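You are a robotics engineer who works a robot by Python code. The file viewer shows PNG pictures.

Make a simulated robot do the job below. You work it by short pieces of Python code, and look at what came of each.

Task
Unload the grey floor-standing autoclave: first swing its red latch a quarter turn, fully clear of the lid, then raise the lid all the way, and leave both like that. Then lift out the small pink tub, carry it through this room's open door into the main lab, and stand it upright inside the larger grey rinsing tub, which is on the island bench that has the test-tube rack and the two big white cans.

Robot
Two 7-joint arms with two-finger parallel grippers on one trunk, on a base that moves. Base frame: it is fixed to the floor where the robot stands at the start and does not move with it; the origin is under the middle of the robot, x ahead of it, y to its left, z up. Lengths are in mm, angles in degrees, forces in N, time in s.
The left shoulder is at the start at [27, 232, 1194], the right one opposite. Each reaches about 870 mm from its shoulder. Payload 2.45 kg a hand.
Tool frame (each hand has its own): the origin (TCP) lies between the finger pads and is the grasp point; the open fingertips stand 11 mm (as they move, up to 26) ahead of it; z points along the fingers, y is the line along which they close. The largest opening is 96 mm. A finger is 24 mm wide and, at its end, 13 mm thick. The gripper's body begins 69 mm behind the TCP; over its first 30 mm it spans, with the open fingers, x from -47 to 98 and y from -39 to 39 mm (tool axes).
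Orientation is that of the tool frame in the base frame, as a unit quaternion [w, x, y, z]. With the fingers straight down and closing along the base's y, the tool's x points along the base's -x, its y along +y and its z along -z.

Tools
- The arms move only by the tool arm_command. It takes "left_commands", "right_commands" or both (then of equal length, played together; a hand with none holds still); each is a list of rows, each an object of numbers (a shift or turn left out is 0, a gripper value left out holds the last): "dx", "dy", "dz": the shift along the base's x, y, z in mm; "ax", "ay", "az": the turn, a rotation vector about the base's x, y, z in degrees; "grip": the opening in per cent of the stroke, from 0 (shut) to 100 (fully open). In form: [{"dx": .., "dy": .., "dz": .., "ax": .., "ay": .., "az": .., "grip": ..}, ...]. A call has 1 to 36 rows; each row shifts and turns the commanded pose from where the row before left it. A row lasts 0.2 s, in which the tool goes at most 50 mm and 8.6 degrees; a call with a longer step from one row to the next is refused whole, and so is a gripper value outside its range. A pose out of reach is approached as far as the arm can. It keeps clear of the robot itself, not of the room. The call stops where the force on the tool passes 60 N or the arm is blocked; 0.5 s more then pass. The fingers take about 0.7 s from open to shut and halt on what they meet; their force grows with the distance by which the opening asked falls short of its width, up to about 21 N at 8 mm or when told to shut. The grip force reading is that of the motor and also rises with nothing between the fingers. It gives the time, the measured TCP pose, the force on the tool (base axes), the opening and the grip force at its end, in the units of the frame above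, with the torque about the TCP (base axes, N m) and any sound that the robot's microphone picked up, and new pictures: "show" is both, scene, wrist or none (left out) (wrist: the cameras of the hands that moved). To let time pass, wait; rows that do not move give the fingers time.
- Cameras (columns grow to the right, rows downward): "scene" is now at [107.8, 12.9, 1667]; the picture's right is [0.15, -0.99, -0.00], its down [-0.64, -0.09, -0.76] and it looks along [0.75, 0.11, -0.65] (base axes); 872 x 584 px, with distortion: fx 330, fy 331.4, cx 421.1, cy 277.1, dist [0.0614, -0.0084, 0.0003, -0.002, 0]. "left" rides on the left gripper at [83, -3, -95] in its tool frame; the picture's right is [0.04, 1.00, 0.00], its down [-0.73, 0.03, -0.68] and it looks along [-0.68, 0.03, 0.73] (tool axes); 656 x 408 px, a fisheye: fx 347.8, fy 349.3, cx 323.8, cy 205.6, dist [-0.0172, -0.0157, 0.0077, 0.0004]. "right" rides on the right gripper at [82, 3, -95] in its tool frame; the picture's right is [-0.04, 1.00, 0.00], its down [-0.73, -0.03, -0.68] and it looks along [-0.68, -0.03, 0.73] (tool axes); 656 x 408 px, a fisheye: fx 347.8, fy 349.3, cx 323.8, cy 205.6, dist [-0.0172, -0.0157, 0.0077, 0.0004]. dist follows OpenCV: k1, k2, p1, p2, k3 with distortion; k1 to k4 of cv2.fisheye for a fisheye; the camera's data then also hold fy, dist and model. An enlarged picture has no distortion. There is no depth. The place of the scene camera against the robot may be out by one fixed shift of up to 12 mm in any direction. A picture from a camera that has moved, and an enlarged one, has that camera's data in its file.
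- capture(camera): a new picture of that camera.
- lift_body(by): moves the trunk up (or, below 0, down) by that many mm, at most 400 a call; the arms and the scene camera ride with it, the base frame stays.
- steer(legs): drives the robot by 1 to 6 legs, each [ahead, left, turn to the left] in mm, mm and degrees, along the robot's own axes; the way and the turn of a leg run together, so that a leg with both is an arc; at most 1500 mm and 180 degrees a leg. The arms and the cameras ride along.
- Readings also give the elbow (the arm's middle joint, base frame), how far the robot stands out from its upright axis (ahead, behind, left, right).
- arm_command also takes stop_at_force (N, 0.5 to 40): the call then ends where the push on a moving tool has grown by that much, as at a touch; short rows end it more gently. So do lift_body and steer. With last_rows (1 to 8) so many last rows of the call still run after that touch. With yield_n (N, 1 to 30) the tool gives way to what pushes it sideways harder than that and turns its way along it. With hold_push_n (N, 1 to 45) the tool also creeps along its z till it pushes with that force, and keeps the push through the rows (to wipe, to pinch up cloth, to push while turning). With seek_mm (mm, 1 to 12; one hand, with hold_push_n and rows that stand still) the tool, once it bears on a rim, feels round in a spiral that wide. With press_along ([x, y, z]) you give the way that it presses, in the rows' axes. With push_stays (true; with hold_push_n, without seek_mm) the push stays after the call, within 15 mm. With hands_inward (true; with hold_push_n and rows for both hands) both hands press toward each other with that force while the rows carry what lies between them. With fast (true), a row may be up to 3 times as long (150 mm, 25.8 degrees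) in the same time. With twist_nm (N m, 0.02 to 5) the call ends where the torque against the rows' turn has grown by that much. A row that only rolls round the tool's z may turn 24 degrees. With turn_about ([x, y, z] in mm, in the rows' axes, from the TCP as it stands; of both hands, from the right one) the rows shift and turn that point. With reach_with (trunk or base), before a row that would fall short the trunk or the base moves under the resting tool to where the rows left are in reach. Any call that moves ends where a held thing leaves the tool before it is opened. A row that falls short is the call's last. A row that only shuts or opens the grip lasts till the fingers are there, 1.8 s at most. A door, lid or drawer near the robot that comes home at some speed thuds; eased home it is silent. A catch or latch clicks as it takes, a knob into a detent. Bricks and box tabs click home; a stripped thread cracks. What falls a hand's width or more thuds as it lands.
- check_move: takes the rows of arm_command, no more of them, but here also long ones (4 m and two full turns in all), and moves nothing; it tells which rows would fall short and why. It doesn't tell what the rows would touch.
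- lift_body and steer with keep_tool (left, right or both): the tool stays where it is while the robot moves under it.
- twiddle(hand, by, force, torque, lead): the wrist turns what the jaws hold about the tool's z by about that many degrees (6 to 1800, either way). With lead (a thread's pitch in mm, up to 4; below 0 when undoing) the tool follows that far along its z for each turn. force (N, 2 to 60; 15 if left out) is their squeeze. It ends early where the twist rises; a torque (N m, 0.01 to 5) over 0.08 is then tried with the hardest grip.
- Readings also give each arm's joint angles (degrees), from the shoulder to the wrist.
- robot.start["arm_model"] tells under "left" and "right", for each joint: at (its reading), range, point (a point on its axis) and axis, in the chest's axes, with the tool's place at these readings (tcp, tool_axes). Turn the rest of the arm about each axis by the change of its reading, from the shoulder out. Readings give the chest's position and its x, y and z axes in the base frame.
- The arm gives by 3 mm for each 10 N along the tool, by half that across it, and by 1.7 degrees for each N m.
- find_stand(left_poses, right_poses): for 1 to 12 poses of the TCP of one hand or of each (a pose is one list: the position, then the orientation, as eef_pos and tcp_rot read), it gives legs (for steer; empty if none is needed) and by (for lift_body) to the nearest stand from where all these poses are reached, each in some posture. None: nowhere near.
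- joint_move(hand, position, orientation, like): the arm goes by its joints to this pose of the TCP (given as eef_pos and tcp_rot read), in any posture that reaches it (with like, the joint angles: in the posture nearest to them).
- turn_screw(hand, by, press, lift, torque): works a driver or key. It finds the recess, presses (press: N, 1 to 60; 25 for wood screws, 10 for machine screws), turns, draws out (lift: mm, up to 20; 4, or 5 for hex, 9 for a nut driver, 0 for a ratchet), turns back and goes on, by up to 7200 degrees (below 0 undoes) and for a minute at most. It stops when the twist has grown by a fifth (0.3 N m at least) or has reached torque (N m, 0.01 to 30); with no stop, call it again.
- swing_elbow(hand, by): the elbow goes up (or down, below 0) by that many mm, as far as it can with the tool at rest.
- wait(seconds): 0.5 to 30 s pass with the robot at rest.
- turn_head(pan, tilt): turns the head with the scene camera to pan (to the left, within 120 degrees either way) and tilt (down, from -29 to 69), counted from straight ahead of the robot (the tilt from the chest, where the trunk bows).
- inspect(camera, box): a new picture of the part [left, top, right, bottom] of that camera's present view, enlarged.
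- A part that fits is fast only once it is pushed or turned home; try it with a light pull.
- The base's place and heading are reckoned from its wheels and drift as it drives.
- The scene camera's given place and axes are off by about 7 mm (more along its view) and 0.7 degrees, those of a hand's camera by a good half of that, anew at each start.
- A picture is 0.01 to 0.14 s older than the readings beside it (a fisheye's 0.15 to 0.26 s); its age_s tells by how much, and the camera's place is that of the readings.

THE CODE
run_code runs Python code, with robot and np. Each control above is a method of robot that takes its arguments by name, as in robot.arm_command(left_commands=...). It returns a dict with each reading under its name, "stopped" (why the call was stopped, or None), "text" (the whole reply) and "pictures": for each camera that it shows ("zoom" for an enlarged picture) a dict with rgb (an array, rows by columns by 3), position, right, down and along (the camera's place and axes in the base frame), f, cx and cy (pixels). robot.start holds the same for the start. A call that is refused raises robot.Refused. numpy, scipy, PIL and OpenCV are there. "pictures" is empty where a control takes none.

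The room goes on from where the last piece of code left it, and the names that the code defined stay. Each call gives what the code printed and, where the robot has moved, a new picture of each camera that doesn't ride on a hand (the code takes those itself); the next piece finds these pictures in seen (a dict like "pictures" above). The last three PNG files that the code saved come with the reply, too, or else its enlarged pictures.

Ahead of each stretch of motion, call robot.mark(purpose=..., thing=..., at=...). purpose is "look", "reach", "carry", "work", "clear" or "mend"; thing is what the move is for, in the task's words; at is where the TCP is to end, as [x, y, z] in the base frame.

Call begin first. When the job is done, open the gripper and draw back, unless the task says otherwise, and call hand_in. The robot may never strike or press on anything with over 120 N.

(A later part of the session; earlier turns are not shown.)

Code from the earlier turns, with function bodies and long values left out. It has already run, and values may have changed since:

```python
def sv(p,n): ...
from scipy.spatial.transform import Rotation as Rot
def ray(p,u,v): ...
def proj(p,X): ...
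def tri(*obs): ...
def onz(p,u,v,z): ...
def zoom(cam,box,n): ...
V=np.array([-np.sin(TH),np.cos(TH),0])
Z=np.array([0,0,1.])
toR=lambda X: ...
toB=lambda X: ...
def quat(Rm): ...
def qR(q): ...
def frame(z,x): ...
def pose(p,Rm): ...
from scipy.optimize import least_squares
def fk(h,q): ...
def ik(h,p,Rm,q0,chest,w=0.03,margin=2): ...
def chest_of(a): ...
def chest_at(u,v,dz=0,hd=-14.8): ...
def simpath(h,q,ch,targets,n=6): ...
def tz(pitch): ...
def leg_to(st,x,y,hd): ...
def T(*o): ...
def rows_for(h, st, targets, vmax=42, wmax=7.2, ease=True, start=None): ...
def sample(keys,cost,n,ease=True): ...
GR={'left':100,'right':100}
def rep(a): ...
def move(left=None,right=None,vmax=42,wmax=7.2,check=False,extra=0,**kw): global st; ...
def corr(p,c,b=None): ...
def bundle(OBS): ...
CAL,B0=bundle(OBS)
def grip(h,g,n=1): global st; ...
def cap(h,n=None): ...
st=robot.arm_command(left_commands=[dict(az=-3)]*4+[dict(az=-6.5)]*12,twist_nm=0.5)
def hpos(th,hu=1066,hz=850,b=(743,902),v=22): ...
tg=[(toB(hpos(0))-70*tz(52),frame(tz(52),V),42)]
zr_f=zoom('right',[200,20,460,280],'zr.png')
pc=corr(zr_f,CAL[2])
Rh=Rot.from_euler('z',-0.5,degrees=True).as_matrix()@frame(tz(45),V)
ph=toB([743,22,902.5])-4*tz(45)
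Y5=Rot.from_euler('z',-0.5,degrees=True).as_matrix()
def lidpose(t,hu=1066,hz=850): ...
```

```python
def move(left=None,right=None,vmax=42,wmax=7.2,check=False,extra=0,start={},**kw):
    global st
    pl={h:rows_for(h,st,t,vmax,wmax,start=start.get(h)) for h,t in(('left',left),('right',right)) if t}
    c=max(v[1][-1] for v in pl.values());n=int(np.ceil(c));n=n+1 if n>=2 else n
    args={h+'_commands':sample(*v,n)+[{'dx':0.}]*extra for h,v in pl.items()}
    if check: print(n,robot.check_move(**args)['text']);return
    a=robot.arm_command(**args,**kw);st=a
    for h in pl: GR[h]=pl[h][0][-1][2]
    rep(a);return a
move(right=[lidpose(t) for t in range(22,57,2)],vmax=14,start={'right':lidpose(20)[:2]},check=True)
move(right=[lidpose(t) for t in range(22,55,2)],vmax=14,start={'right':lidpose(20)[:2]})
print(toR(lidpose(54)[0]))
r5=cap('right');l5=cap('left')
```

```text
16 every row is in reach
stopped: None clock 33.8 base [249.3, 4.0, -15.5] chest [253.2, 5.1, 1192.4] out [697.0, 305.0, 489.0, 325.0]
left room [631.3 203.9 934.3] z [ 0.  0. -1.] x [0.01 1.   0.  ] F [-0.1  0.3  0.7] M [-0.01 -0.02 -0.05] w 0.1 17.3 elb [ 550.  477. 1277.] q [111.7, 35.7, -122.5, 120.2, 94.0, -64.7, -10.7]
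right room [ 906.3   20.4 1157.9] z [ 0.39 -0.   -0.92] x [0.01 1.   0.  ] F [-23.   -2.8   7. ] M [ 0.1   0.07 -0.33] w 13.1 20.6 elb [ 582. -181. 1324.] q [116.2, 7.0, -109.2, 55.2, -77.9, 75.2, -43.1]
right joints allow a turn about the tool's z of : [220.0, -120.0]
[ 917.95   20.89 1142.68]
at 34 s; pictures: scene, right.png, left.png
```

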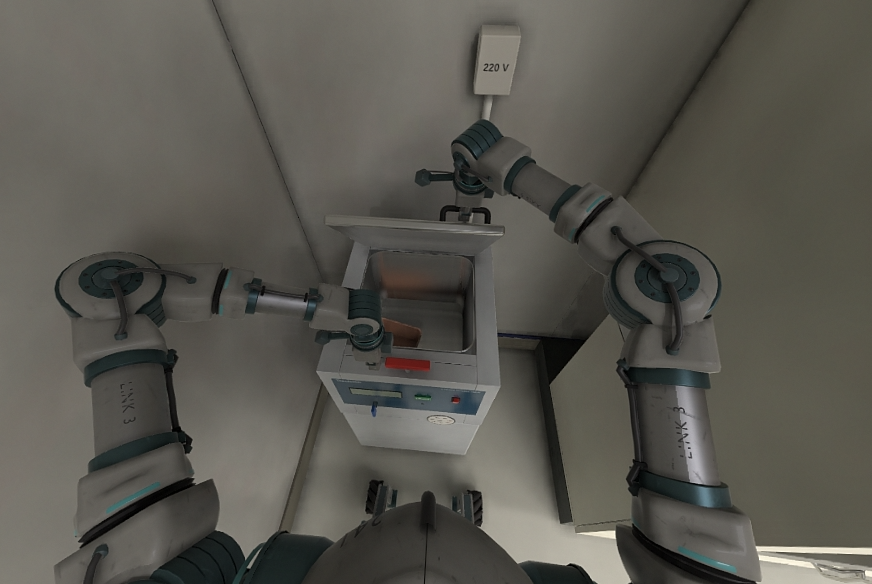

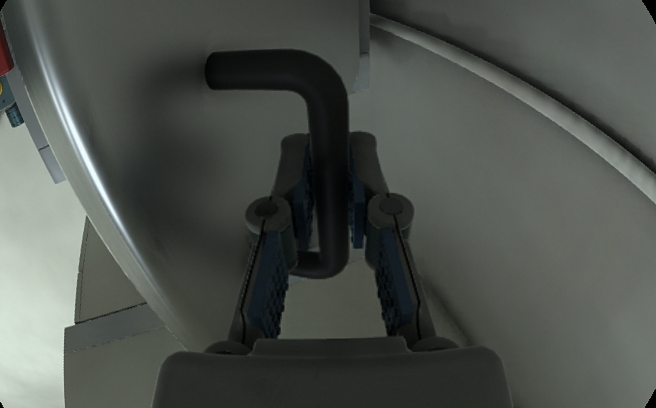

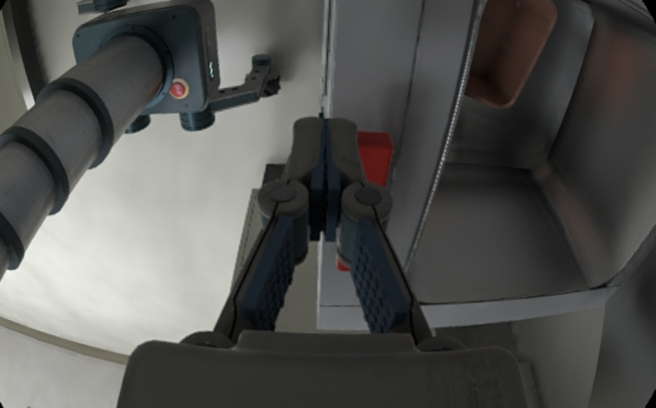

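```python
B=np.array([(746.1,901.4),(776.1,1009.4),(907.9,1154.2)])
c=np.linalg.solve(2*(B[1:]-B[0]),(B[1:]**2).sum(1)-(B[0]**2).sum());print(c,np.linalg.norm(B-c,axis=1),np.degrees(np.arctan2(B[:,1]-c[1],c[0]-B[:,0])))
zs_f=zoom('scene',[310,190,520,380],'zs.png')
zl_f=zoom('left',[420,0,656,320],'zl.png')
```

```text
[1077.39  867.54] [333.02 333.02 333.02] [ 5.84 25.21 59.41]
at 34 s; pictures: zs.png, zl.png
```

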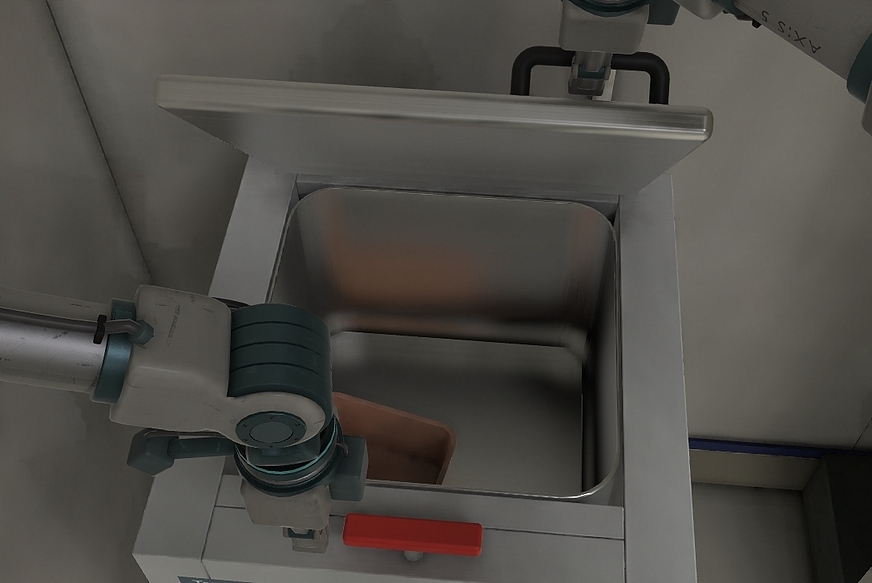

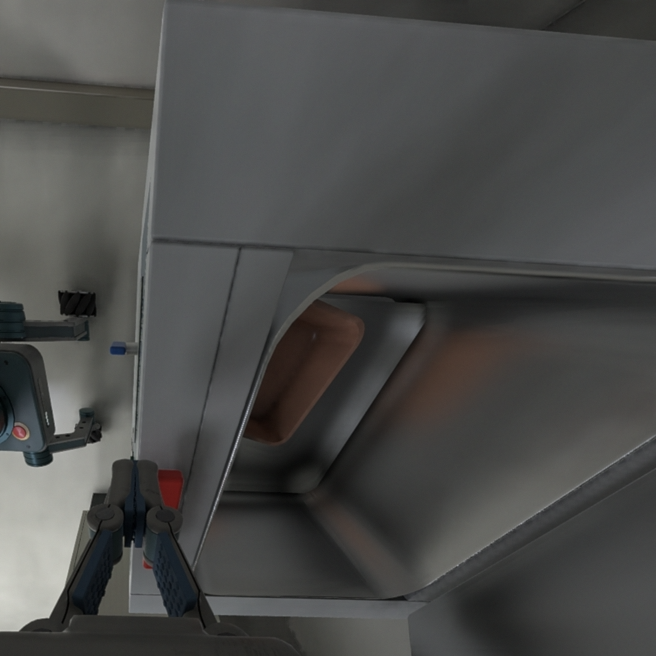

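```python
def under(t,r=320,off=0,pp=10,v=185):
    a=np.radians(t);d=24+off
    tip=np.array([1077-r*np.cos(a)-d*np.sin(a),v,866+r*np.sin(a)-d*np.cos(a)])
    return (toB(tip)-26*tz(pp),frame(tz(pp),V),0)
robot.mark(purpose='reach',thing="lid",at=under(53.5)[0].tolist())
tl=[(toB([760,198,985]),frame(tz(50),V),0),under(53.5,off=12)]
tr=[(np.array(st['right_eef_pos'])+toB([-10,0,14]),qR(st['right_tcp_rot']),0)]
move(left=tl,right=tr,check=True)
move(left=tl,right=tr)
l6=cap('left');r6=cap('right')
```

```text
13 every row is in reach
stopped: None clock 37.4 base [249.4, 4.0, -15.5] chest [261.9, 3.9, 1193.0] out [697.0, 305.0, 465.0, 332.0]
left room [ 837.   183.3 1107.1] z [ 0.98  0.   -0.18] x [-0.    1.   -0.01] F [ 0.   0.3 -0.3] M [0.01 0.02 0.02] w 0.1 17.1 elb [ 556.  455. 1298.] q [114.8, 31.0, -124.8, 120.4, 11.9, -78.5, 27.8]
right room [ 906.7   20.5 1156.9] z [ 0.39 -0.   -0.92] x [0.01 1.   0.  ] F [ -1.9   1.3 -16.3] M [ 0.11  0.05 -0.29] w 13.1 21.1 elb [ 579. -188. 1333.] q [117.7, 8.2, -109.8, 58.5, -77.4, 74.8, -41.5]
left joints allow a turn about the tool's z of : [220.0, -260.0]
right joints allow a turn about the tool's z of : [220.0, -130.0]
at 37 s; pictures: scene, left.png, right.png
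```

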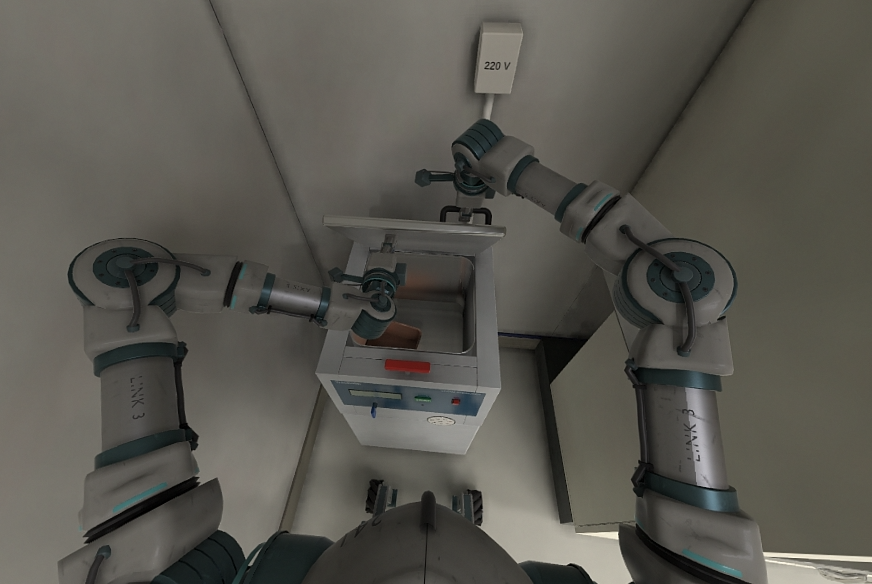

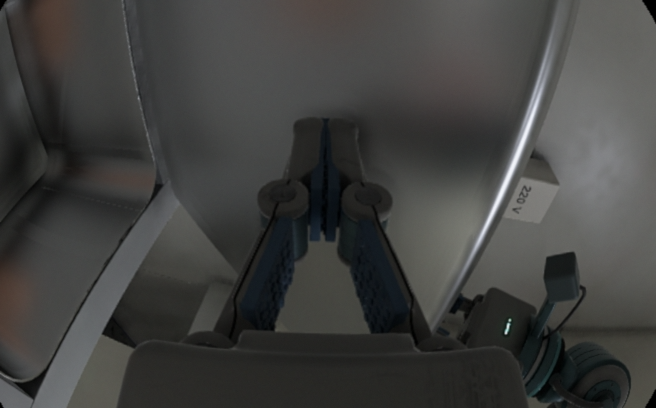

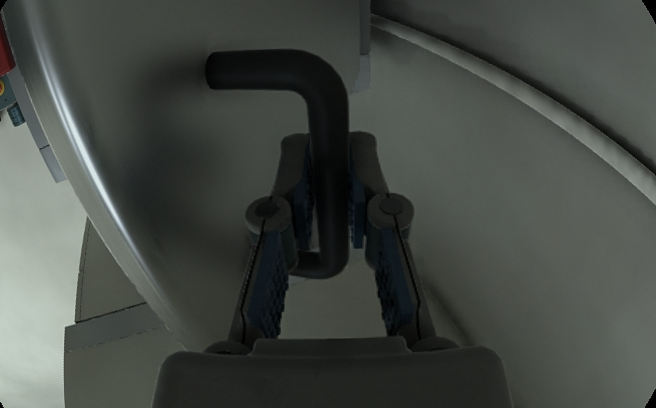

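```python
n=toB([np.sin(np.radians(54)),0,np.cos(np.radians(54))])
robot.mark(purpose='work',thing="lid",at=under(54)[0].tolist())
st=robot.arm_command(left_commands=[dict(dx=float(n[0]*3),dy=float(n[1]*3),dz=float(n[2]*3))]*9,stop_at_force=3);rep(st)
l6=cap('left')
```

```text
stopped: stopped in row 2 (left hand): the force on the tool changed by as much as was asked; the commanded pose now lies on the row's line, as far along as the tool got clock 38.4 base [249.3, 4.0, -15.5] chest [262.4, 3.8, 1193.0] out [698.0, 305.0, 465.0, 332.0]
left room [ 837.1  182.9 1107.2] z [ 0.98  0.   -0.18] x [-0.    1.   -0.01] F [-0.3  0.3 -0.3] M [ 0.03 -0.01 -0.01] w 0.1 17.2 elb [ 556.  455. 1300.] q [114.7, 31.0, -124.6, 120.5, 11.8, -78.6, 27.7]
right room [ 907.    20.5 1157.1] z [ 0.39 -0.   -0.92] x [0.02 1.   0.  ] F [ -1.    0.5 -19.5] M [ 0.07 -0.08 -0.06] w 13.1 21.0 elb [ 576. -183. 1333.] q [117.8, 8.2, -109.7, 58.3, -77.3, 75.0, -41.4]
left joints allow a turn about the tool's z of : [220.0, -260.0]
stopped in row 2 (left hand) : the force on the tool changed by as much as was asked; the commanded pose now lies on the row's line, as far along as the tool got
at 38 s; pictures: scene, left.png
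```

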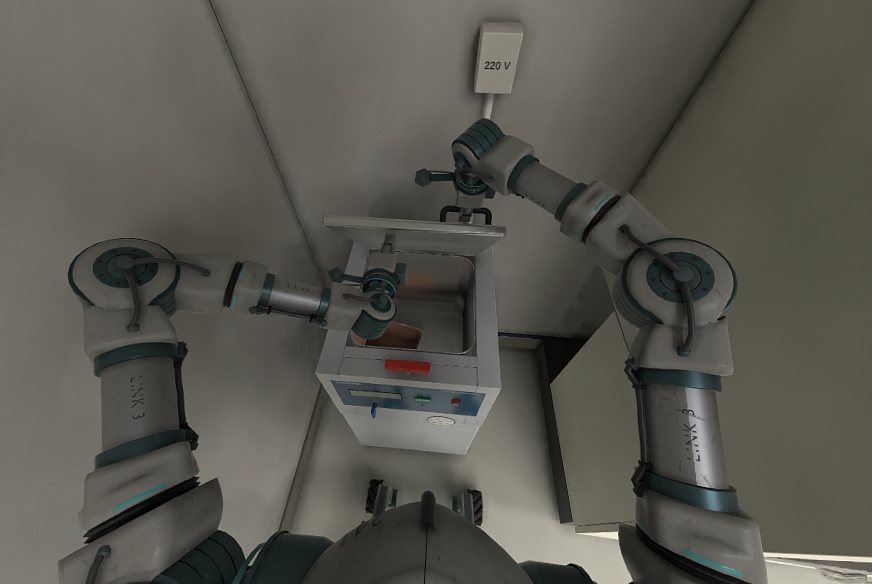

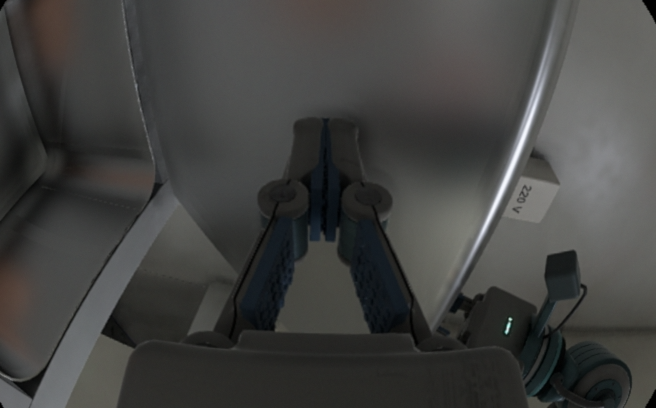

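```python
robot.mark(purpose='clear',thing="lid",at=toB([780,-60,1260]).tolist())
grip('right',30)
p=np.array(st['right_eef_pos']);Rr=qR(st['right_tcp_rot'])
r6=cap('right')
ch=chest_of(st)
qq=simpath('right',np.array(st['right_joint angles']),ch,[(p-40*tz(68),Rr),(toB([870,10,1255]),Rr),(toB([780,-110,1255]),frame(tz(45),V))])
def jl(h,q0,q1,ch,n=8):
    for s in np.linspace(0,1,n+1):
        a,b,pts=fk(h,q0+(np.array(q1)-q0)*s);pts=pts@ch[1].T+ch[0]
        print('%.2f'%s,'tcp',toR(ch[0]+ch[1]@a).round(),'z',toR(ch[1]@b[:,2]),'x',toR(ch[1]@b[:,0]),'elb',toR(pts[3]).round(),'wr',toR(pts[5]).round())
jl('right',qq,[-5,4,-8,135,-10,30,-90],ch)
jl('right',qq,[-5,4,-8,135,-160,30,-60],ch)
```

```text
stopped: None clock 39.9 base [249.3, 4.0, -15.5] chest [259.6, 4.7, 1193.9] out [703.0, 305.0, 466.0, 333.0]
left room [ 835.5  183.2 1107.9] z [ 0.98  0.   -0.18] x [-0.    1.   -0.01] F [-1.2  0.2 -0.3] M [0.01 0.03 0.  ] w 0.1 17.1 elb [ 556.  455. 1300.] q [114.6, 31.1, -124.6, 120.2, 11.8, -78.3, 27.7]
right room [ 903.7   21.7 1158.4] z [ 0.4  -0.   -0.92] x [0.02 1.   0.  ] F [0.2 0.3 0.8] M [ 0.01  0.   -0.02] w 28.8 0.1 elb [ 577. -189. 1334.] q [117.7, 8.4, -109.8, 58.8, -77.6, 74.6, -41.1]
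left_mean force : [-0.05, -0.22, -0.13]
right_mean force : [-0.38, 0.09, -2.43]
right joints allow a turn about the tool's z of : [220.0, -130.0]
right [ 889.   22. 1195.] q [ 121.    9. -109.   59.  -76.   78.  -42.] err 0.0 max 0.0 elb [ 569. -186. 1350.]
right [ 870.   10. 1255.] q [ 126.   10. -107.   58.  -74.   83.  -44.] err 0.0 max 0.0 elb [ 554. -193. 1377.]
right [ 780. -110. 1255.] q [ 138.   43. -111.  110.  -97.   70.  -22.] err 0.0 max 0.0 elb [ 457. -374. 1382.]
0.00 tcp [ 780. -110. 1255.] z [ 0.71  0.   -0.71] x [-0.  1. -0.] elb [ 457. -374. 1382.] wr [ 634. -110. 1401.]
0.12 tcp [ 721.   10. 1161.] z [ 0.41  0.31 -0.86] x [-0.35  0.92  0.17] elb [ 518. -350. 1328.] wr [ 636.  -54. 1338.]
0.25 tcp [ 628.  104. 1117.] z [ 0.02  0.57 -0.82] x [-0.53  0.7   0.48] elb [ 560. -325. 1252.] wr [ 624.  -15. 1286.]
0.38 tcp [ 536.  160. 1128.] z [-0.35  0.75 -0.57] x [-0.5   0.36  0.78] elb [ 576. -300. 1162.] wr [ 607.    6. 1245.]
0.50 tcp [ 477.  175. 1181.] z [-0.56  0.81 -0.15] x [-0.29 -0.02  0.96] elb [ 562. -275. 1069.] wr [ 594.    7. 1213.]
0.62 tcp [ 470.  148. 1243.] z [-0.56  0.77  0.31] x [-0.03 -0.39  0.92] elb [ 518. -251.  982.] wr [ 585.  -10. 1179.]
0.75 tcp [ 505.   87. 1279.] z [-0.35  0.63  0.69] x [ 0.16 -0.69  0.7 ] elb [ 447. -227.  911.] wr [ 577.  -43. 1135.]
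0.88 tcp [ 557.    2. 1267.] z [-0.    0.42  0.91] x [ 0.17 -0.89  0.42] elb [ 355. -204.  866.] wr [ 558.  -86. 1080.]
1.00 tcp [ 593.  -96. 1208.] z [0.37 0.19 0.91] x [ 0.03 -0.98  0.19] elb [ 251. -181.  851.] wr [ 517. -134. 1019.]
0.00 tcp [ 780. -110. 1255.] z [ 0.71  0.   -0.71] x [-0.  1. -0.] elb [ 457. -374. 1382.] wr [ 634. -110. 1401.]
0.12 tcp [ 772.   -5. 1191.] z [ 0.66  0.24 -0.71] x [-0.33  0.94  0.01] elb [ 518. -350. 1328.] wr [ 636.  -54. 1338.]
0.25 tcp [ 738.   89. 1148.] z [ 0.55  0.5  -0.67] x [-0.59  0.8   0.12] elb [ 560. -325. 1252.] wr [ 624.  -15. 1286.]
0.38 tcp [ 695.  158. 1137.] z [ 0.43  0.74 -0.53] x [-0.74  0.62  0.26] elb [ 576. -300. 1162.] wr [ 607.    6. 1245.]
0.50 tcp [ 667.  190. 1151.] z [ 0.36  0.89 -0.3 ] x [-0.8   0.45  0.39] elb [ 562. -275. 1069.] wr [ 594.    7. 1213.]
0.62 tcp [ 668.  179. 1171.] z [ 0.4   0.92 -0.04] x [-0.79  0.37  0.49] elb [ 518. -251.  982.] wr [ 585.  -11. 1179.]
0.75 tcp [ 692.  126. 1168.] z [0.56 0.82 0.16] x [-0.73  0.38  0.57] elb [ 447. -227.  911.] wr [ 577.  -43. 1135.]
0.88 tcp [ 716.   39. 1126.] z [0.77 0.6  0.22] x [-0.58  0.5   0.65] elb [ 355. -204.  866.] wr [ 558.  -86. 1080.]
1.00 tcp [ 711.  -70. 1049.] z [0.94 0.31 0.14] x [-0.32  0.66  0.67] elb [ 251. -181.  851.] wr [ 517. -134. 1019.]
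at 40 s; pictures: scene, right.png
```

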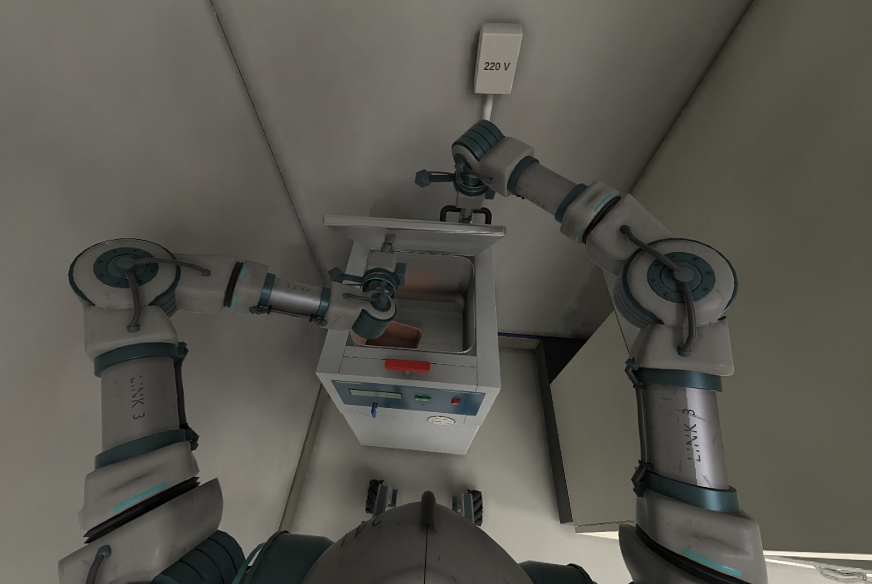

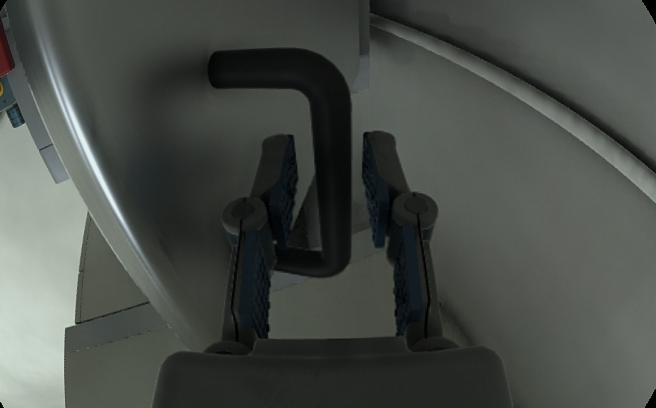

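```python
tr=[(p-40*tz(68),Rr,30),(toB([865,5,1228]),Rr,30),(toB([810,-25,1228]),Rr,30),(toB([760,-50,1180]),frame(tz(66),V),30),(toB([720,-60,1040]),frame(tz(62),V),30)]
simpath('right',np.array(st['right_joint angles']),ch,[t[:2] for t in tr])
move(right=tr,check=True)
robot.mark(purpose='clear',thing="lid",at=tr[-1][0].tolist())
move(right=tr,vmax=28)
```

```text
right [ 889.   22. 1195.] q [ 121.    9. -109.   59.  -76.   78.  -42.] err 0.0 max 0.0 elb [ 569. -186. 1350.]
right [ 865.    5. 1228.] q [ 125.   13. -108.   65.  -75.   80.  -40.] err 0.0 max 0.0 elb [ 555. -211. 1371.]
right [ 810.  -25. 1228.] q [ 130.   23. -108.   83.  -75.   80.  -32.] err 0.0 max 0.0 elb [ 528. -269. 1387.]
right [ 760.  -50. 1180.] q [ 131.   32. -110.  102.  -80.   75.  -24.] err 0.0 max 0.0 elb [ 508. -320. 1378.]
right [ 720.  -60. 1040.] q [ 122.   36. -120.  122. -104.   65.   -2.] err 0.0 max 0.0 elb [ 523. -343. 1329.]
10 every row is in reach
stopped: None clock 44.0 base [249.4, 4.0, -15.5] chest [257.6, 3.6, 1192.5] out [624.0, 305.0, 464.0, 487.0]
left room [ 835.7  181.9 1107.3] z [ 0.98  0.   -0.18] x [-0.    1.   -0.01] F [-0.4 -0.4  0.3] M [ 0.01  0.   -0.03] w 0.1 17.3 elb [ 557.  456. 1296.] q [114.7, 31.1, -124.6, 120.1, 11.9, -78.2, 27.6]
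right room [ 721.8  -60.  1040.9] z [ 0.47  0.   -0.89] x [-0.  1.  0.] F [ 0.4 -0.6  0.3] M [0.02 0.01 0.05] w 28.8 0.1 elb [ 522. -342. 1333.] q [123.3, 35.6, -119.9, 122.1, -103.2, 64.8, -1.7]
right joints allow a turn about the tool's z of : [180.0, -170.0]
at 44 s; pictures: scene
```

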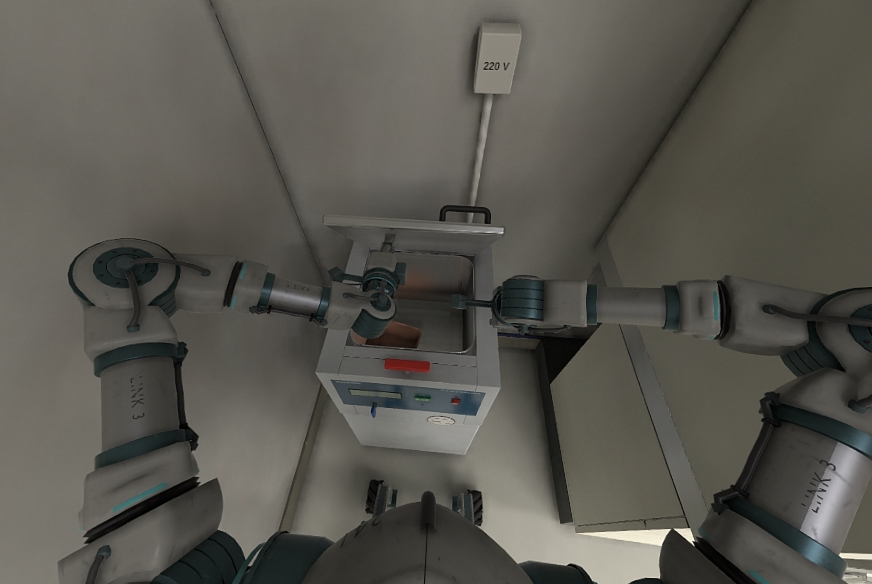

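```python
robot.mark(purpose='work',thing="lid",at=under(92)[0].tolist())
uo=lambda t:under(t,off=np.interp(t,[53.5,90],[11,3]))
move(left=[uo(t) for t in np.arange(56,78.1,2)],vmax=14,start={'left':uo(53.5)[:2]})
print(toR(uo(78)[0]))
move(left=[uo(t) for t in np.arange(80,104.1,2)],vmax=5,start={'left':uo(78)[:2]},check=True)
l7=cap('left')
```

```text
stopped: None clock 46.8 base [249.3, 4.0, -15.5] chest [257.1, 2.8, 1193.4] out [740.0, 305.0, 436.0, 487.0]
left room [ 952.8  182.  1174.7] z [ 0.98 -0.   -0.19] x [ 0.  1. -0.] F [-11.1  -1.   -5.6] M [ 0.1   0.11 -0.01] w 0.1 16.8 elb [ 563.  427. 1317.] q [117.3, 25.7, -122.1, 94.4, 21.9, -56.8, 18.0]
right room [ 720.5  -61.6 1041.1] z [ 0.47  0.   -0.89] x [-0.  1.  0.] F [ 1.1 -0.9 -0.1] M [-0.01  0.02  0.03] w 28.8 0.0 elb [ 522. -342. 1333.] q [123.3, 35.6, -119.9, 122.2, -103.3, 64.8, -1.7]
left joints allow a turn about the tool's z of : [210.0, -260.0]
[ 955.88  185.   1177.36]
31 every row is in reach
at 47 s; pictures: scene, left.png
```

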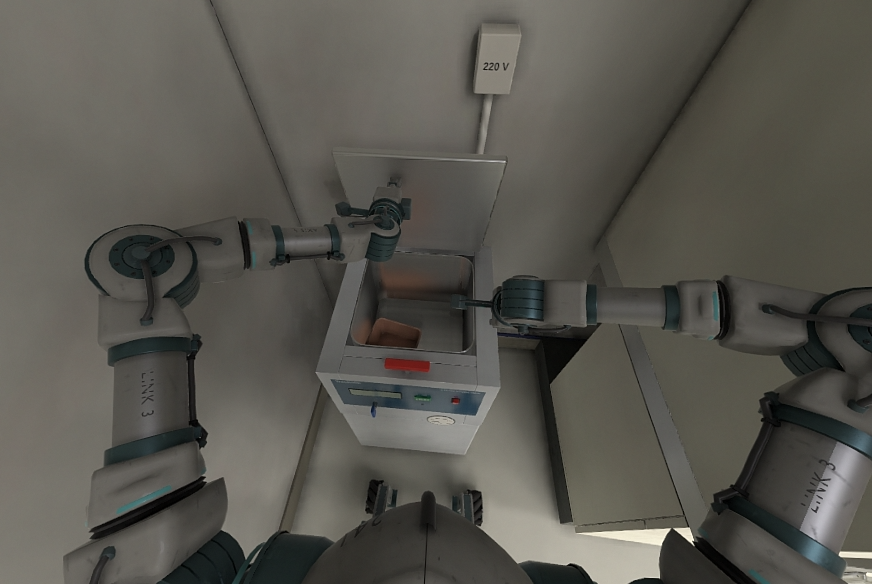

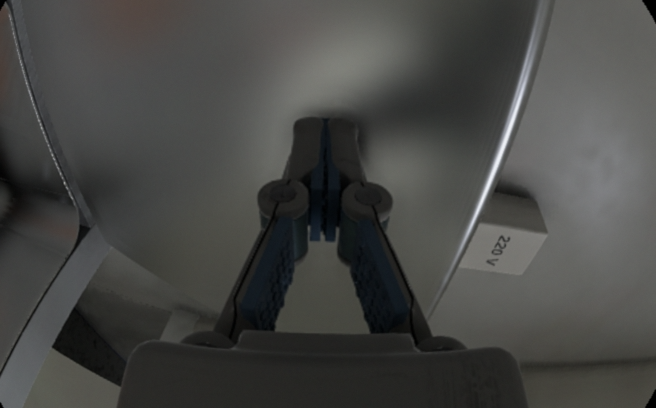

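```python
move(left=[uo(t) for t in np.arange(80,104.1,2)],vmax=5,start={'left':uo(78)[:2]},stop_at_force=12)
l7=cap('left');zs_g=zoom('scene',[345,280,465,360],'zs.png')
```

```text
stopped: stopped in row 13 (left hand): the force on the tool changed by as much as was asked; the commanded pose now lies on the row's line, as far along as the tool got clock 49.8 base [249.5, 4.0, -15.5] chest [257.0, 3.9, 1193.7] out [787.0, 305.0, 417.0, 486.0]
left room [ 998.5  181.3 1184.7] z [ 0.98 -0.   -0.19] x [ 0.  1. -0.] F [-7.1  2.2  0.7] M [ 0.02 -0.05 -0.01] w 0.1 17.3 elb [ 576.  399. 1307.] q [114.5, 21.8, -120.4, 81.4, 24.6, -49.4, 13.1]
right room [ 719.4  -59.8 1041.3] z [ 0.47 -0.   -0.89] x [ 0.  1. -0.] F [0.3 0.2 1.8] M [ 0.   -0.01  0.02] w 28.8 0.1 elb [ 521. -340. 1333.] q [123.2, 35.5, -119.9, 122.1, -103.3, 64.7, -1.7]
left joints allow a turn about the tool's z of : [210.0, -260.0]
stopped in row 13 (left hand) : the force on the tool changed by as much as was asked; the commanded pose now lies on the row's line, as far along as the tool got
at 50 s; pictures: scene, left.png, zs.png
```

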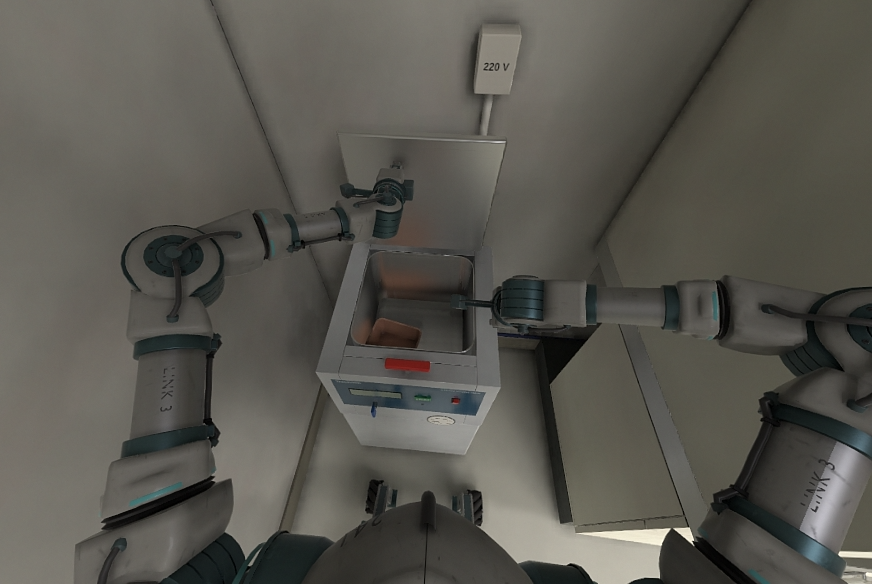

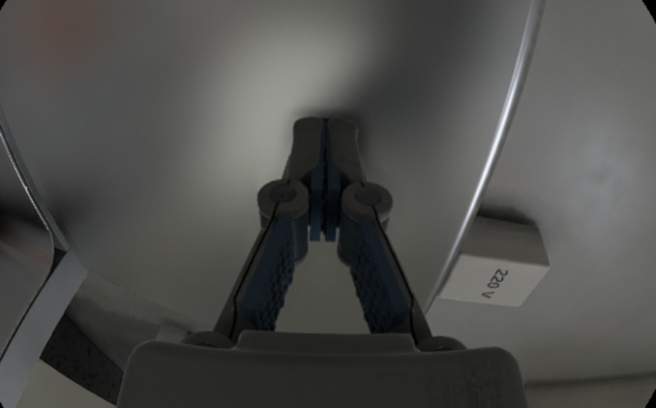

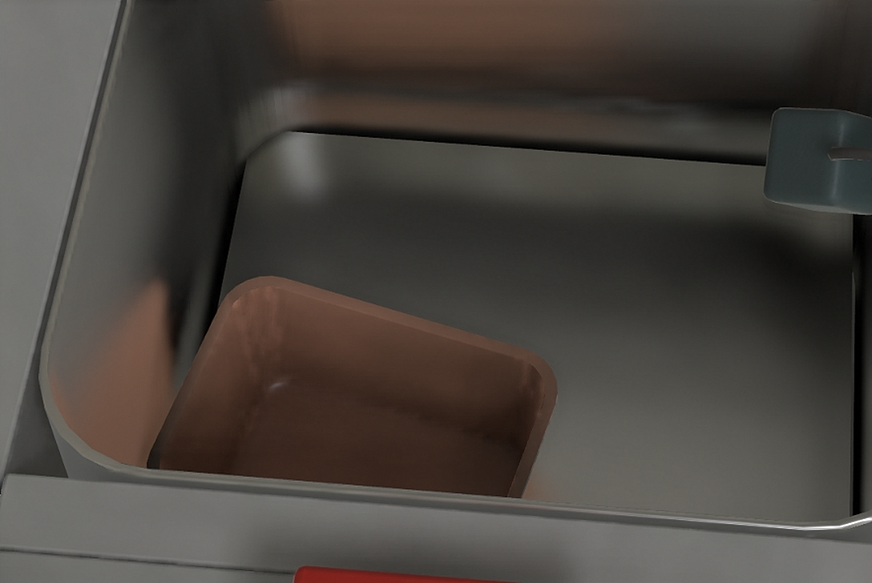

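```python
n=toB([np.sin(np.radians(84)),0,np.cos(np.radians(84))])
st=robot.arm_command(left_commands=[dict(dx=float(n[0]*3),dy=float(n[1]*3),dz=float(n[2]*3))]*7,stop_at_force=20);rep(st)
```

```text
stopped: stopped in row 5 (left hand): the force on the tool changed by as much as was asked; the commanded pose now lies on the row's line, as far along as the tool got clock 51.3 base [249.5, 3.9, -15.5] chest [256.6, 4.3, 1193.7] out [787.0, 305.0, 417.0, 486.0]
left room [ 999.   180.7 1184.3] z [ 0.98 -0.   -0.18] x [ 0.  1. -0.] F [-11.5   2.7  -0.5] M [-0.01 -0.07 -0.02] w 0.1 16.7 elb [ 578.  402. 1303.] q [114.1, 21.8, -120.0, 81.2, 24.5, -49.5, 12.8]
right room [ 719.2  -59.6 1041.6] z [ 0.47  0.   -0.88] x [-0.  1. -0.] F [1.2 0.2 0.9] M [0.   0.03 0.  ] w 28.8 0.0 elb [ 521. -340. 1333.] q [123.2, 35.5, -119.9, 122.1, -103.3, 64.7, -1.7]
left joints allow a turn about the tool's z of : [210.0, -260.0]
stopped in row 5 (left hand) : the force on the tool changed by as much as was asked; the commanded pose now lies on the row's line, as far along as the tool got
at 51 s; pictures: scene
```

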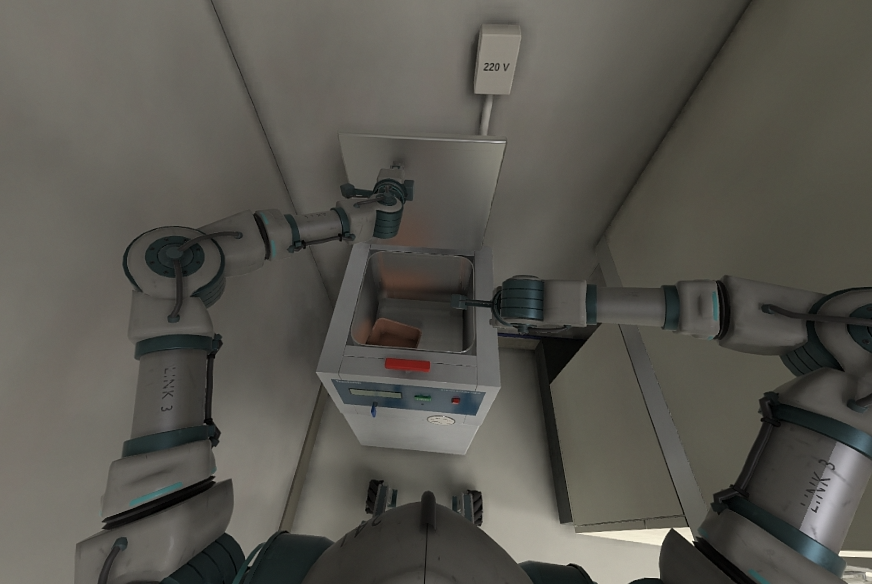

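```python
cs=corr(zs_g,CAL[0]);cl=corr(zl_f,CAL[1]);cf=corr(zs_f,CAL[0])
print('tub FL',T((cs,250,281),(cl,362,323)),'FR',T((cs,550,368),(cl,281,443)))
print('floor BL',T((cs,266,146),(cl,424,306)),'BR',T((cf,577,354),(cl,312,489)))
for nm,pt in dict(front=(470,492),right=(620,380),back=(460,193),left=(277,255)).items(): print(nm,toR(onz(cf,*pt,838)))
for z in (700,720,740): print(z,[toR(onz(cs,*pt,z)).round() for pt in((290,279),(525,352),(556,405),(523,495),(222,305),(160,430))])
```

```text
tub FL (array([916.8, 267.2, 637.9]), [0.5, 0.5]) FR (array([869. , 118.4, 661.4]), [0.5, 0.5])
floor BL (array([1042. ,  285.7,  568.7]), [0.3, 0.3]) BR (array([1036.1,  -20.9,  580.6]), [2.6, 2.6])
front [712.68  91.12 838.  ]
right [835.03 -38.38 838.  ]
back [1055.16  125.83  838.  ]
left [956.4  303.44 838.  ]
700 [array([883., 237., 700.]), array([854., 128., 700.]), array([829., 112., 700.]), array([786., 123., 700.]), array([867., 266., 700.]), array([804., 282., 700.])]
720 [array([871., 234., 720.]), array([843., 127., 720.]), array([819., 112., 720.]), array([776., 122., 720.]), array([856., 262., 720.]), array([794., 278., 720.])]
740 [array([860., 230., 740.]), array([832., 126., 740.]), array([808., 111., 740.]), array([766., 121., 740.]), array([845., 258., 740.]), array([784., 273., 740.])]
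at 51 s; pictures: none, as the robot has not moved
```

```python
def shift(ch,du=0,dv=0,dz=0): return ch[0]+toB([du,dv,dz]),ch[1]
def Rz(a): return Rot.from_euler('z',a,degrees=True).as_matrix()
def clear(h,q,ch):
    pts=toR(fk(h,q)[2]@ch[1].T+ch[0]);S=pts[3]+np.linspace(0,1,60)[:,None]*(pts[5]-pts[3])
    def db(lo,hi): return np.linalg.norm(np.maximum(0,np.maximum(np.array(lo)-S,S-np.array(hi))),axis=1).min().round()
    print('   forearm axis to front rim',db([632,-95,0],[713,362,840]),'latch',db([644,77,840],[670,187,880]),'left rim',db([632,303,0],[1100,362,840]))
ch=chest_of(st);ql=np.array(st['left_joint angles'])
for sx in (1,-1):
  Rg=lambda pp:Rz(-14)@frame(tz(pp),sx*V)
  way=[(toB([940,180,1150]),frame(tz(25),V)),(toB([880,170,1040]),frame(tz(60),V)@Rz(-60 if sx<0 else 0)),(toB([835,170,1000]),Rg(90))]
  q=simpath('left',ql,ch,way)
  for du,dz,pp in((60,-100,92),(60,-140,97)):
    c2=shift(ch,du,0,dz)
    q2=simpath('left',q,c2,[(toB([895,190,760]),Rg(pp)),(toB([895,190,640]),Rg(pp))]);clear('left',q2,c2)
  print()
```

```text
left [ 940.  180. 1150.] q [ 119.   24. -121.   91.   43.  -53.    5.] err 0.0 max 0.0 elb [ 562.  419. 1324.]
left [ 880.  170. 1040.] q [ 113.   22. -118.   84.   83.  -59.  -23.] err 0.0 max 0.0 elb [ 577.  405. 1298.]
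left [ 835.  170. 1000.] q [ 104.   17. -111.   66.  108.  -79.  -58.] err 0.0 max 0.0 elb [ 596.  374. 1256.]
left [895. 190. 760.] q [  92.   16. -115.   60.  104.  -70.  -62.] err 0.0 max 0.0 elb [ 663.  366. 1079.]
left [895. 190. 640.] q [  78.    8. -116.   42.  103.  -63.  -70.] err 0.0 max 0.0 elb [654. 321. 996.]
   forearm axis to front rim 103.0 latch 129.0 left rim 90.0
left [895. 190. 760.] q [  94.   14. -114.   55.  109.  -79.  -66.] err 0.0 max 0.0 elb [ 665.  354. 1054.]
left [895. 190. 640.] q [  81.    7. -116.   40.  106.  -71.  -72.] err 0.0 max 0.0 elb [659. 314. 975.]
   forearm axis to front rim 97.0 latch 124.0 left rim 88.0

left [ 940.  180. 1150.] q [ 119.   24. -121.   91.   43.  -53.    5.] err 0.0 max 0.0 elb [ 562.  419. 1324.]
left [ 880.  170. 1040.] q [ 107.   24. -108.   84.   77.  -65.   35.] err 0.0 max 0.0 elb [ 581.  417. 1267.]
left [ 835.  170. 1000.] q [ 100.   18. -103.   66.  101.  -84.  123.] err 0.0 max 0.0 elb [ 598.  380. 1235.]
left [895. 190. 760.] q [  88.   17. -107.   60.   97.  -74.  119.] err 0.0 max 0.0 elb [ 660.  373. 1060.]
left [895. 190. 640.] q [  75.    9. -109.   41.   95.  -66.  110.] err 0.0 max 0.0 elb [650. 325. 985.]
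   forearm axis to front rim 97.0 latch 126.0 left rim 86.0
left [895. 190. 760.] q [  90.   15. -106.   55.  101.  -82.  115.] err 0.0 max 0.0 elb [ 664.  359. 1037.]
left [895. 190. 640.] q [  78.    8. -108.   39.   99.  -74.  108.] err 0.0 max 0.0 elb [657. 318. 964.]
   forearm axis to front rim 90.0 latch 122.0 left rim 83.0
at 51 s; pictures: none, as the robot has not moved
```

```python
Rg=lambda pp:Rz(-14)@frame(tz(pp),-V)
tl=[(toB([945,180,1160]),frame(tz(22),V),0),(toB([880,170,1040]),frame(tz(60),V)@Rz(-60),45),(toB([830,165,960]),Rg(90),45)]
move(left=tl,check=True)
robot.mark(purpose='reach',thing="small pink tub",at=toB([895,190,640]).tolist())
move(left=tl,wmax=8)
l8=cap('left');zl_g=zoom('left',[180,0,480,140],'zl.png')
```

```text
28 every row is in reach
stopped: None clock 57.2 base [249.4, 4.0, -15.5] chest [259.4, 2.0, 1193.1] out [650.0, 305.0, 393.0, 487.0]
left room [834.6 166.7 960. ] z [ 0.  0. -1.] x [-0.24 -0.97 -0.  ] F [ 0.   0.7 -0.4] M [-0.    0.01 -0.01] w 42.8 0.2 elb [ 602.  387. 1213.] q [95.6, 19.4, -101.0, 68.7, 96.6, -82.0, 125.1]
right room [ 720.   -62.2 1041.3] z [ 0.46  0.   -0.89] x [-0.  1.  0.] F [-0.8  1.   0.2] M [0.03 0.01 0.01] w 28.8 0.0 elb [ 521. -344. 1332.] q [123.3, 35.6, -119.9, 122.4, -103.4, 64.8, -1.5]
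left joints allow a turn about the tool's z of : [290.0, -50.0]
at 57 s; pictures: scene, left.png, zl.png
```

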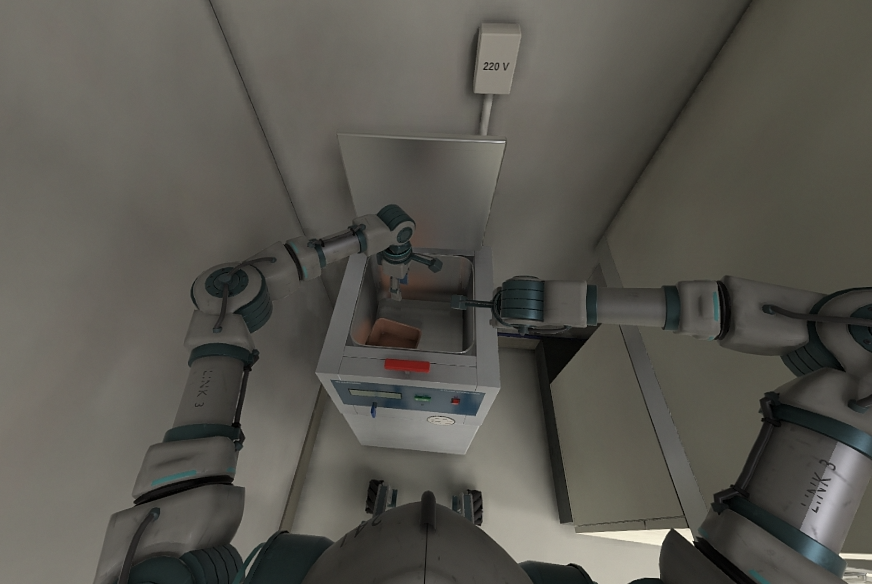

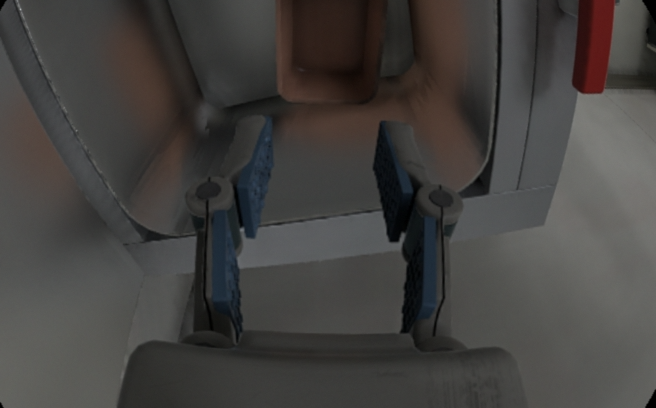

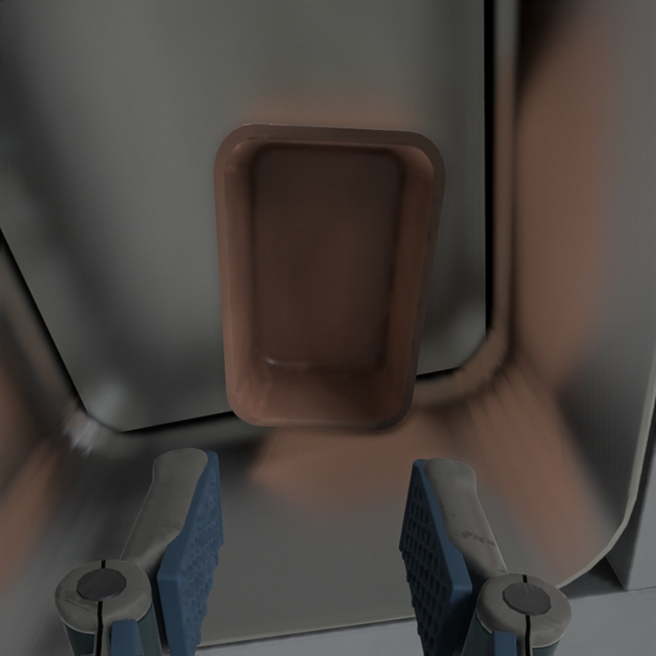

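```python
def sd_rr(p,L,W,r):
    q=np.abs(p)-np.array([W/2-r,L/2-r]);return np.linalg.norm(np.maximum(q,0),axis=-1)+np.minimum(q.max(-1),0)-r
def fit_rr(views,x0,fixed={}):
    rays=[ray(p,*pt) for p,pts in views for pt in pts];O=toR(np.array([r[0] for r in rays]));D=toR(np.array([r[1] for r in rays]))
    def f(x):
        X=O+D*((x[2]-O[:,2])/D[:,2])[:,None];a=np.radians(x[3]);d=X[:,:2]-x[:2]
        return np.r_[sd_rr(d@np.array([[np.cos(a),-np.sin(a)],[np.sin(a),np.cos(a)]]),*x[4:7]),[(x[k]-v)*5 for k,v in fixed.items()]]
    s=least_squares(f,x0);print('u,v,z,yaw,L,W,r',s.x.round(1),'rms',np.sqrt((s.fun**2).mean()).round(2));return s.x
cg=corr(zl_g,CAL[1])
vg=(cg,[(260,124),(330,128),(400,131),(435,146),(445,180),(432,280),(414,400),(400,424),(370,431),(320,429),(260,427),(236,415),(227,390),(220,280),(214,170),(225,138)])
vs=(cs,[(290,279),(400,314),(525,352),(550,368),(556,405),(523,495),(222,305),(160,430),(250,281)])
vf=(cl,[(362,323),(330,386),(300,426),(281,443),(255,440),(335,306)])
tub=fit_rr([vg,vs,vf],[835,205,650,-14,170,120,20])
for z in(570,580):fit_rr([(cg,[(330,149),(254,200),(255,300),(320,368),(391,300),(401,200)])],[835,205,z,-14,150,100,10],{2:z,6:10})
print([toR(onz(cg,*pt,tub[2])).round(1) for pt in((330,128),(330,141),(216,200),(226,200))])
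```

```text
u,v,z,yaw,L,W,r [834.9 203.8 659.9 -13.7 164.9 124.5  25.2] rms 1.54
u,v,z,yaw,L,W,r [836.  209.4 570.  -13.9 139.7  99.5  10. ] rms 0.37
u,v,z,yaw,L,W,r [835.6 207.  580.  -13.9 136.9  97.5  10. ] rms 0.36
[array([817.4, 123.7, 659.9]), array([818.4, 128.9, 659.9]), array([884.1, 141.4, 659.9]), array([878.7, 142.5, 659.9])]
at 57 s; pictures: none, as the robot has not moved
```

```python
st=robot.steer(legs=[[55,18,0]]);rep(st)
st=robot.lift_body(by=-115);rep(st)
l9=cap('left');zl_h=zoom('left',[220,0,520,140],'zl.png')
```

```text
stopped: None clock 58.8 base [305.8, 14.1, -15.2] chest [314.6, 6.2, 1193.6] out [649.0, 310.0, 393.0, 488.0]
left room [886.8 183.2 961.1] z [ 0.  0. -1.] x [-0.24 -0.97 -0.  ] F [-0.3 -0.2  0.2] M [ 0.   -0.01 -0.01] w 42.8 0.1 elb [ 655.  403. 1209.] q [95.7, 19.4, -101.0, 68.8, 96.6, -82.0, 125.1]
right room [ 773.1  -44.  1040.3] z [ 0.46  0.   -0.89] x [-0.  1.  0.] F [-1.  -0.6  0.3] M [-0.01 -0.01  0.01] w 28.8 0.0 elb [ 574. -326. 1338.] q [123.3, 35.6, -119.9, 122.4, -103.4, 64.8, -1.5]
stopped: None clock 60.8 base [305.9, 14.0, -15.2] chest [335.2, 1.0, 1077.8] out [648.0, 310.0, 399.0, 506.0]
left room [887.7 184.9 846.2] z [ 0.01  0.   -1.  ] x [-0.24 -0.97 -0.  ] F [-0.4  0.5  0.5] M [-0.01 -0.02  0.  ] w 42.8 0.1 elb [662. 403. 985.] q [78.8, 19.0, -62.1, 75.8, 66.5, -105.0, 125.5]
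right room [772.7 -43.6 926.7] z [ 0.47  0.01 -0.88] x [-0.  1.  0.] F [0.7 0.3 0.4] M [-0.01  0.02  0.  ] w 28.8 0.0 elb [ 612. -355. 1092.] q [100.8, 42.1, -86.9, 126.4, -112.7, 89.4, -6.7]
at 61 s; pictures: scene, left.png, zl.png
```

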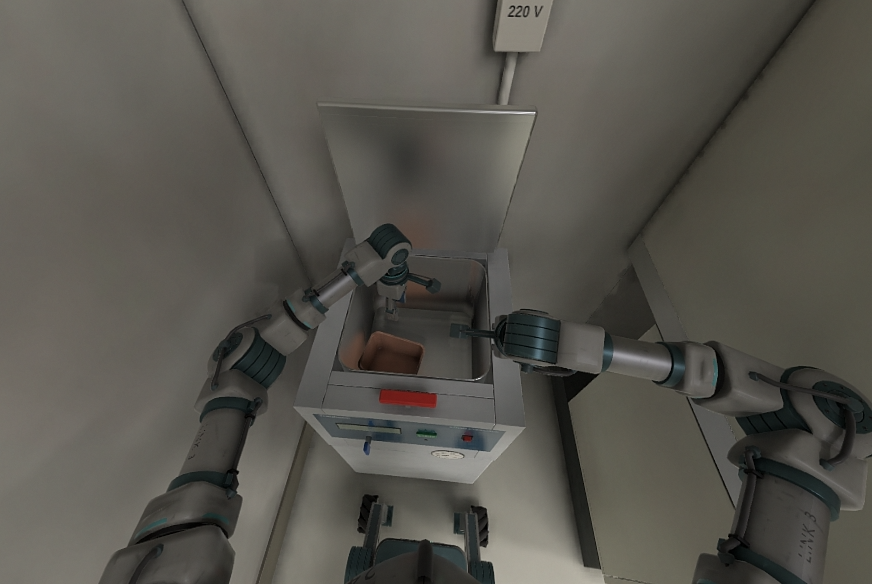

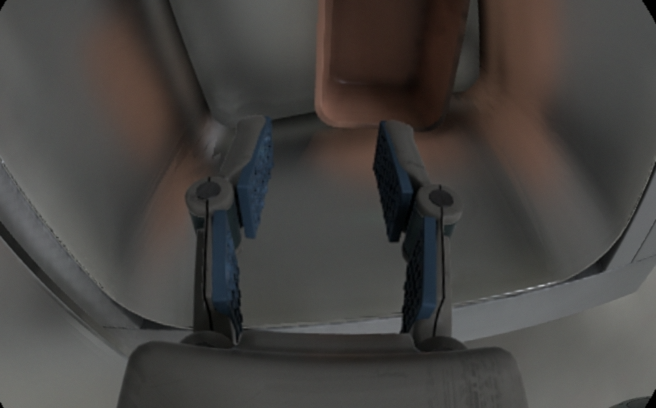

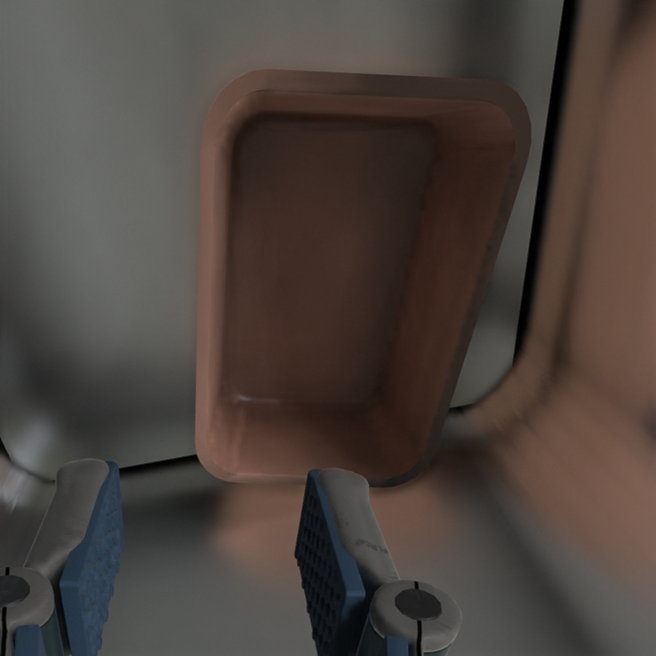

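```python
chh=corr(zl_h,CAL[1])
vh=(chh,[(265,69),(380,74),(480,79),(517,94),(530,135),(487,285),(437,445),(415,477),(385,488),(290,484),(240,482),(208,471),(195,440),(198,280),(202,135),(220,92)])
tub2=fit_rr([vh,vg],tub)
tub3=fit_rr([vh],tub,{2:660})
ch=chest_of(st);ql=np.array(st['left_joint angles']);print(ch[1])
q2=simpath('left',ql,ch,[(toB([895,190,720]),Rg(95)),(toB([891,190,645]),Rg(95))]);clear('left',q2,ch)
print(robot.check_move(left_commands=[dict(dz=-200,dx=4,ay=5)])['text'])
```

```text
u,v,z,yaw,L,W,r [835.1 203.5 656.1 -13.7 165.8 125.4  22.9] rms 1.5
u,v,z,yaw,L,W,r [834.7 200.4 660.  -13.8 162.6 123.   22.6] rms 0.17
[[ 0.96  0.26  0.13]
 [-0.26  0.96 -0.04]
 [-0.13  0.    0.99]]
left [895. 190. 720.] q [ 72.  13. -67.  58.  63. -95. 116.] err 0.0 max 0.0 elb [654. 370. 941.]
left [891. 190. 645.] q [ 67.  10. -69.  49.  60. -86. 112.] err 0.0 max 0.0 elb [643. 350. 914.]
   forearm axis to front rim 56.0 latch 125.0 left rim 52.0
every row is in reach
at 61 s; pictures: scene
```

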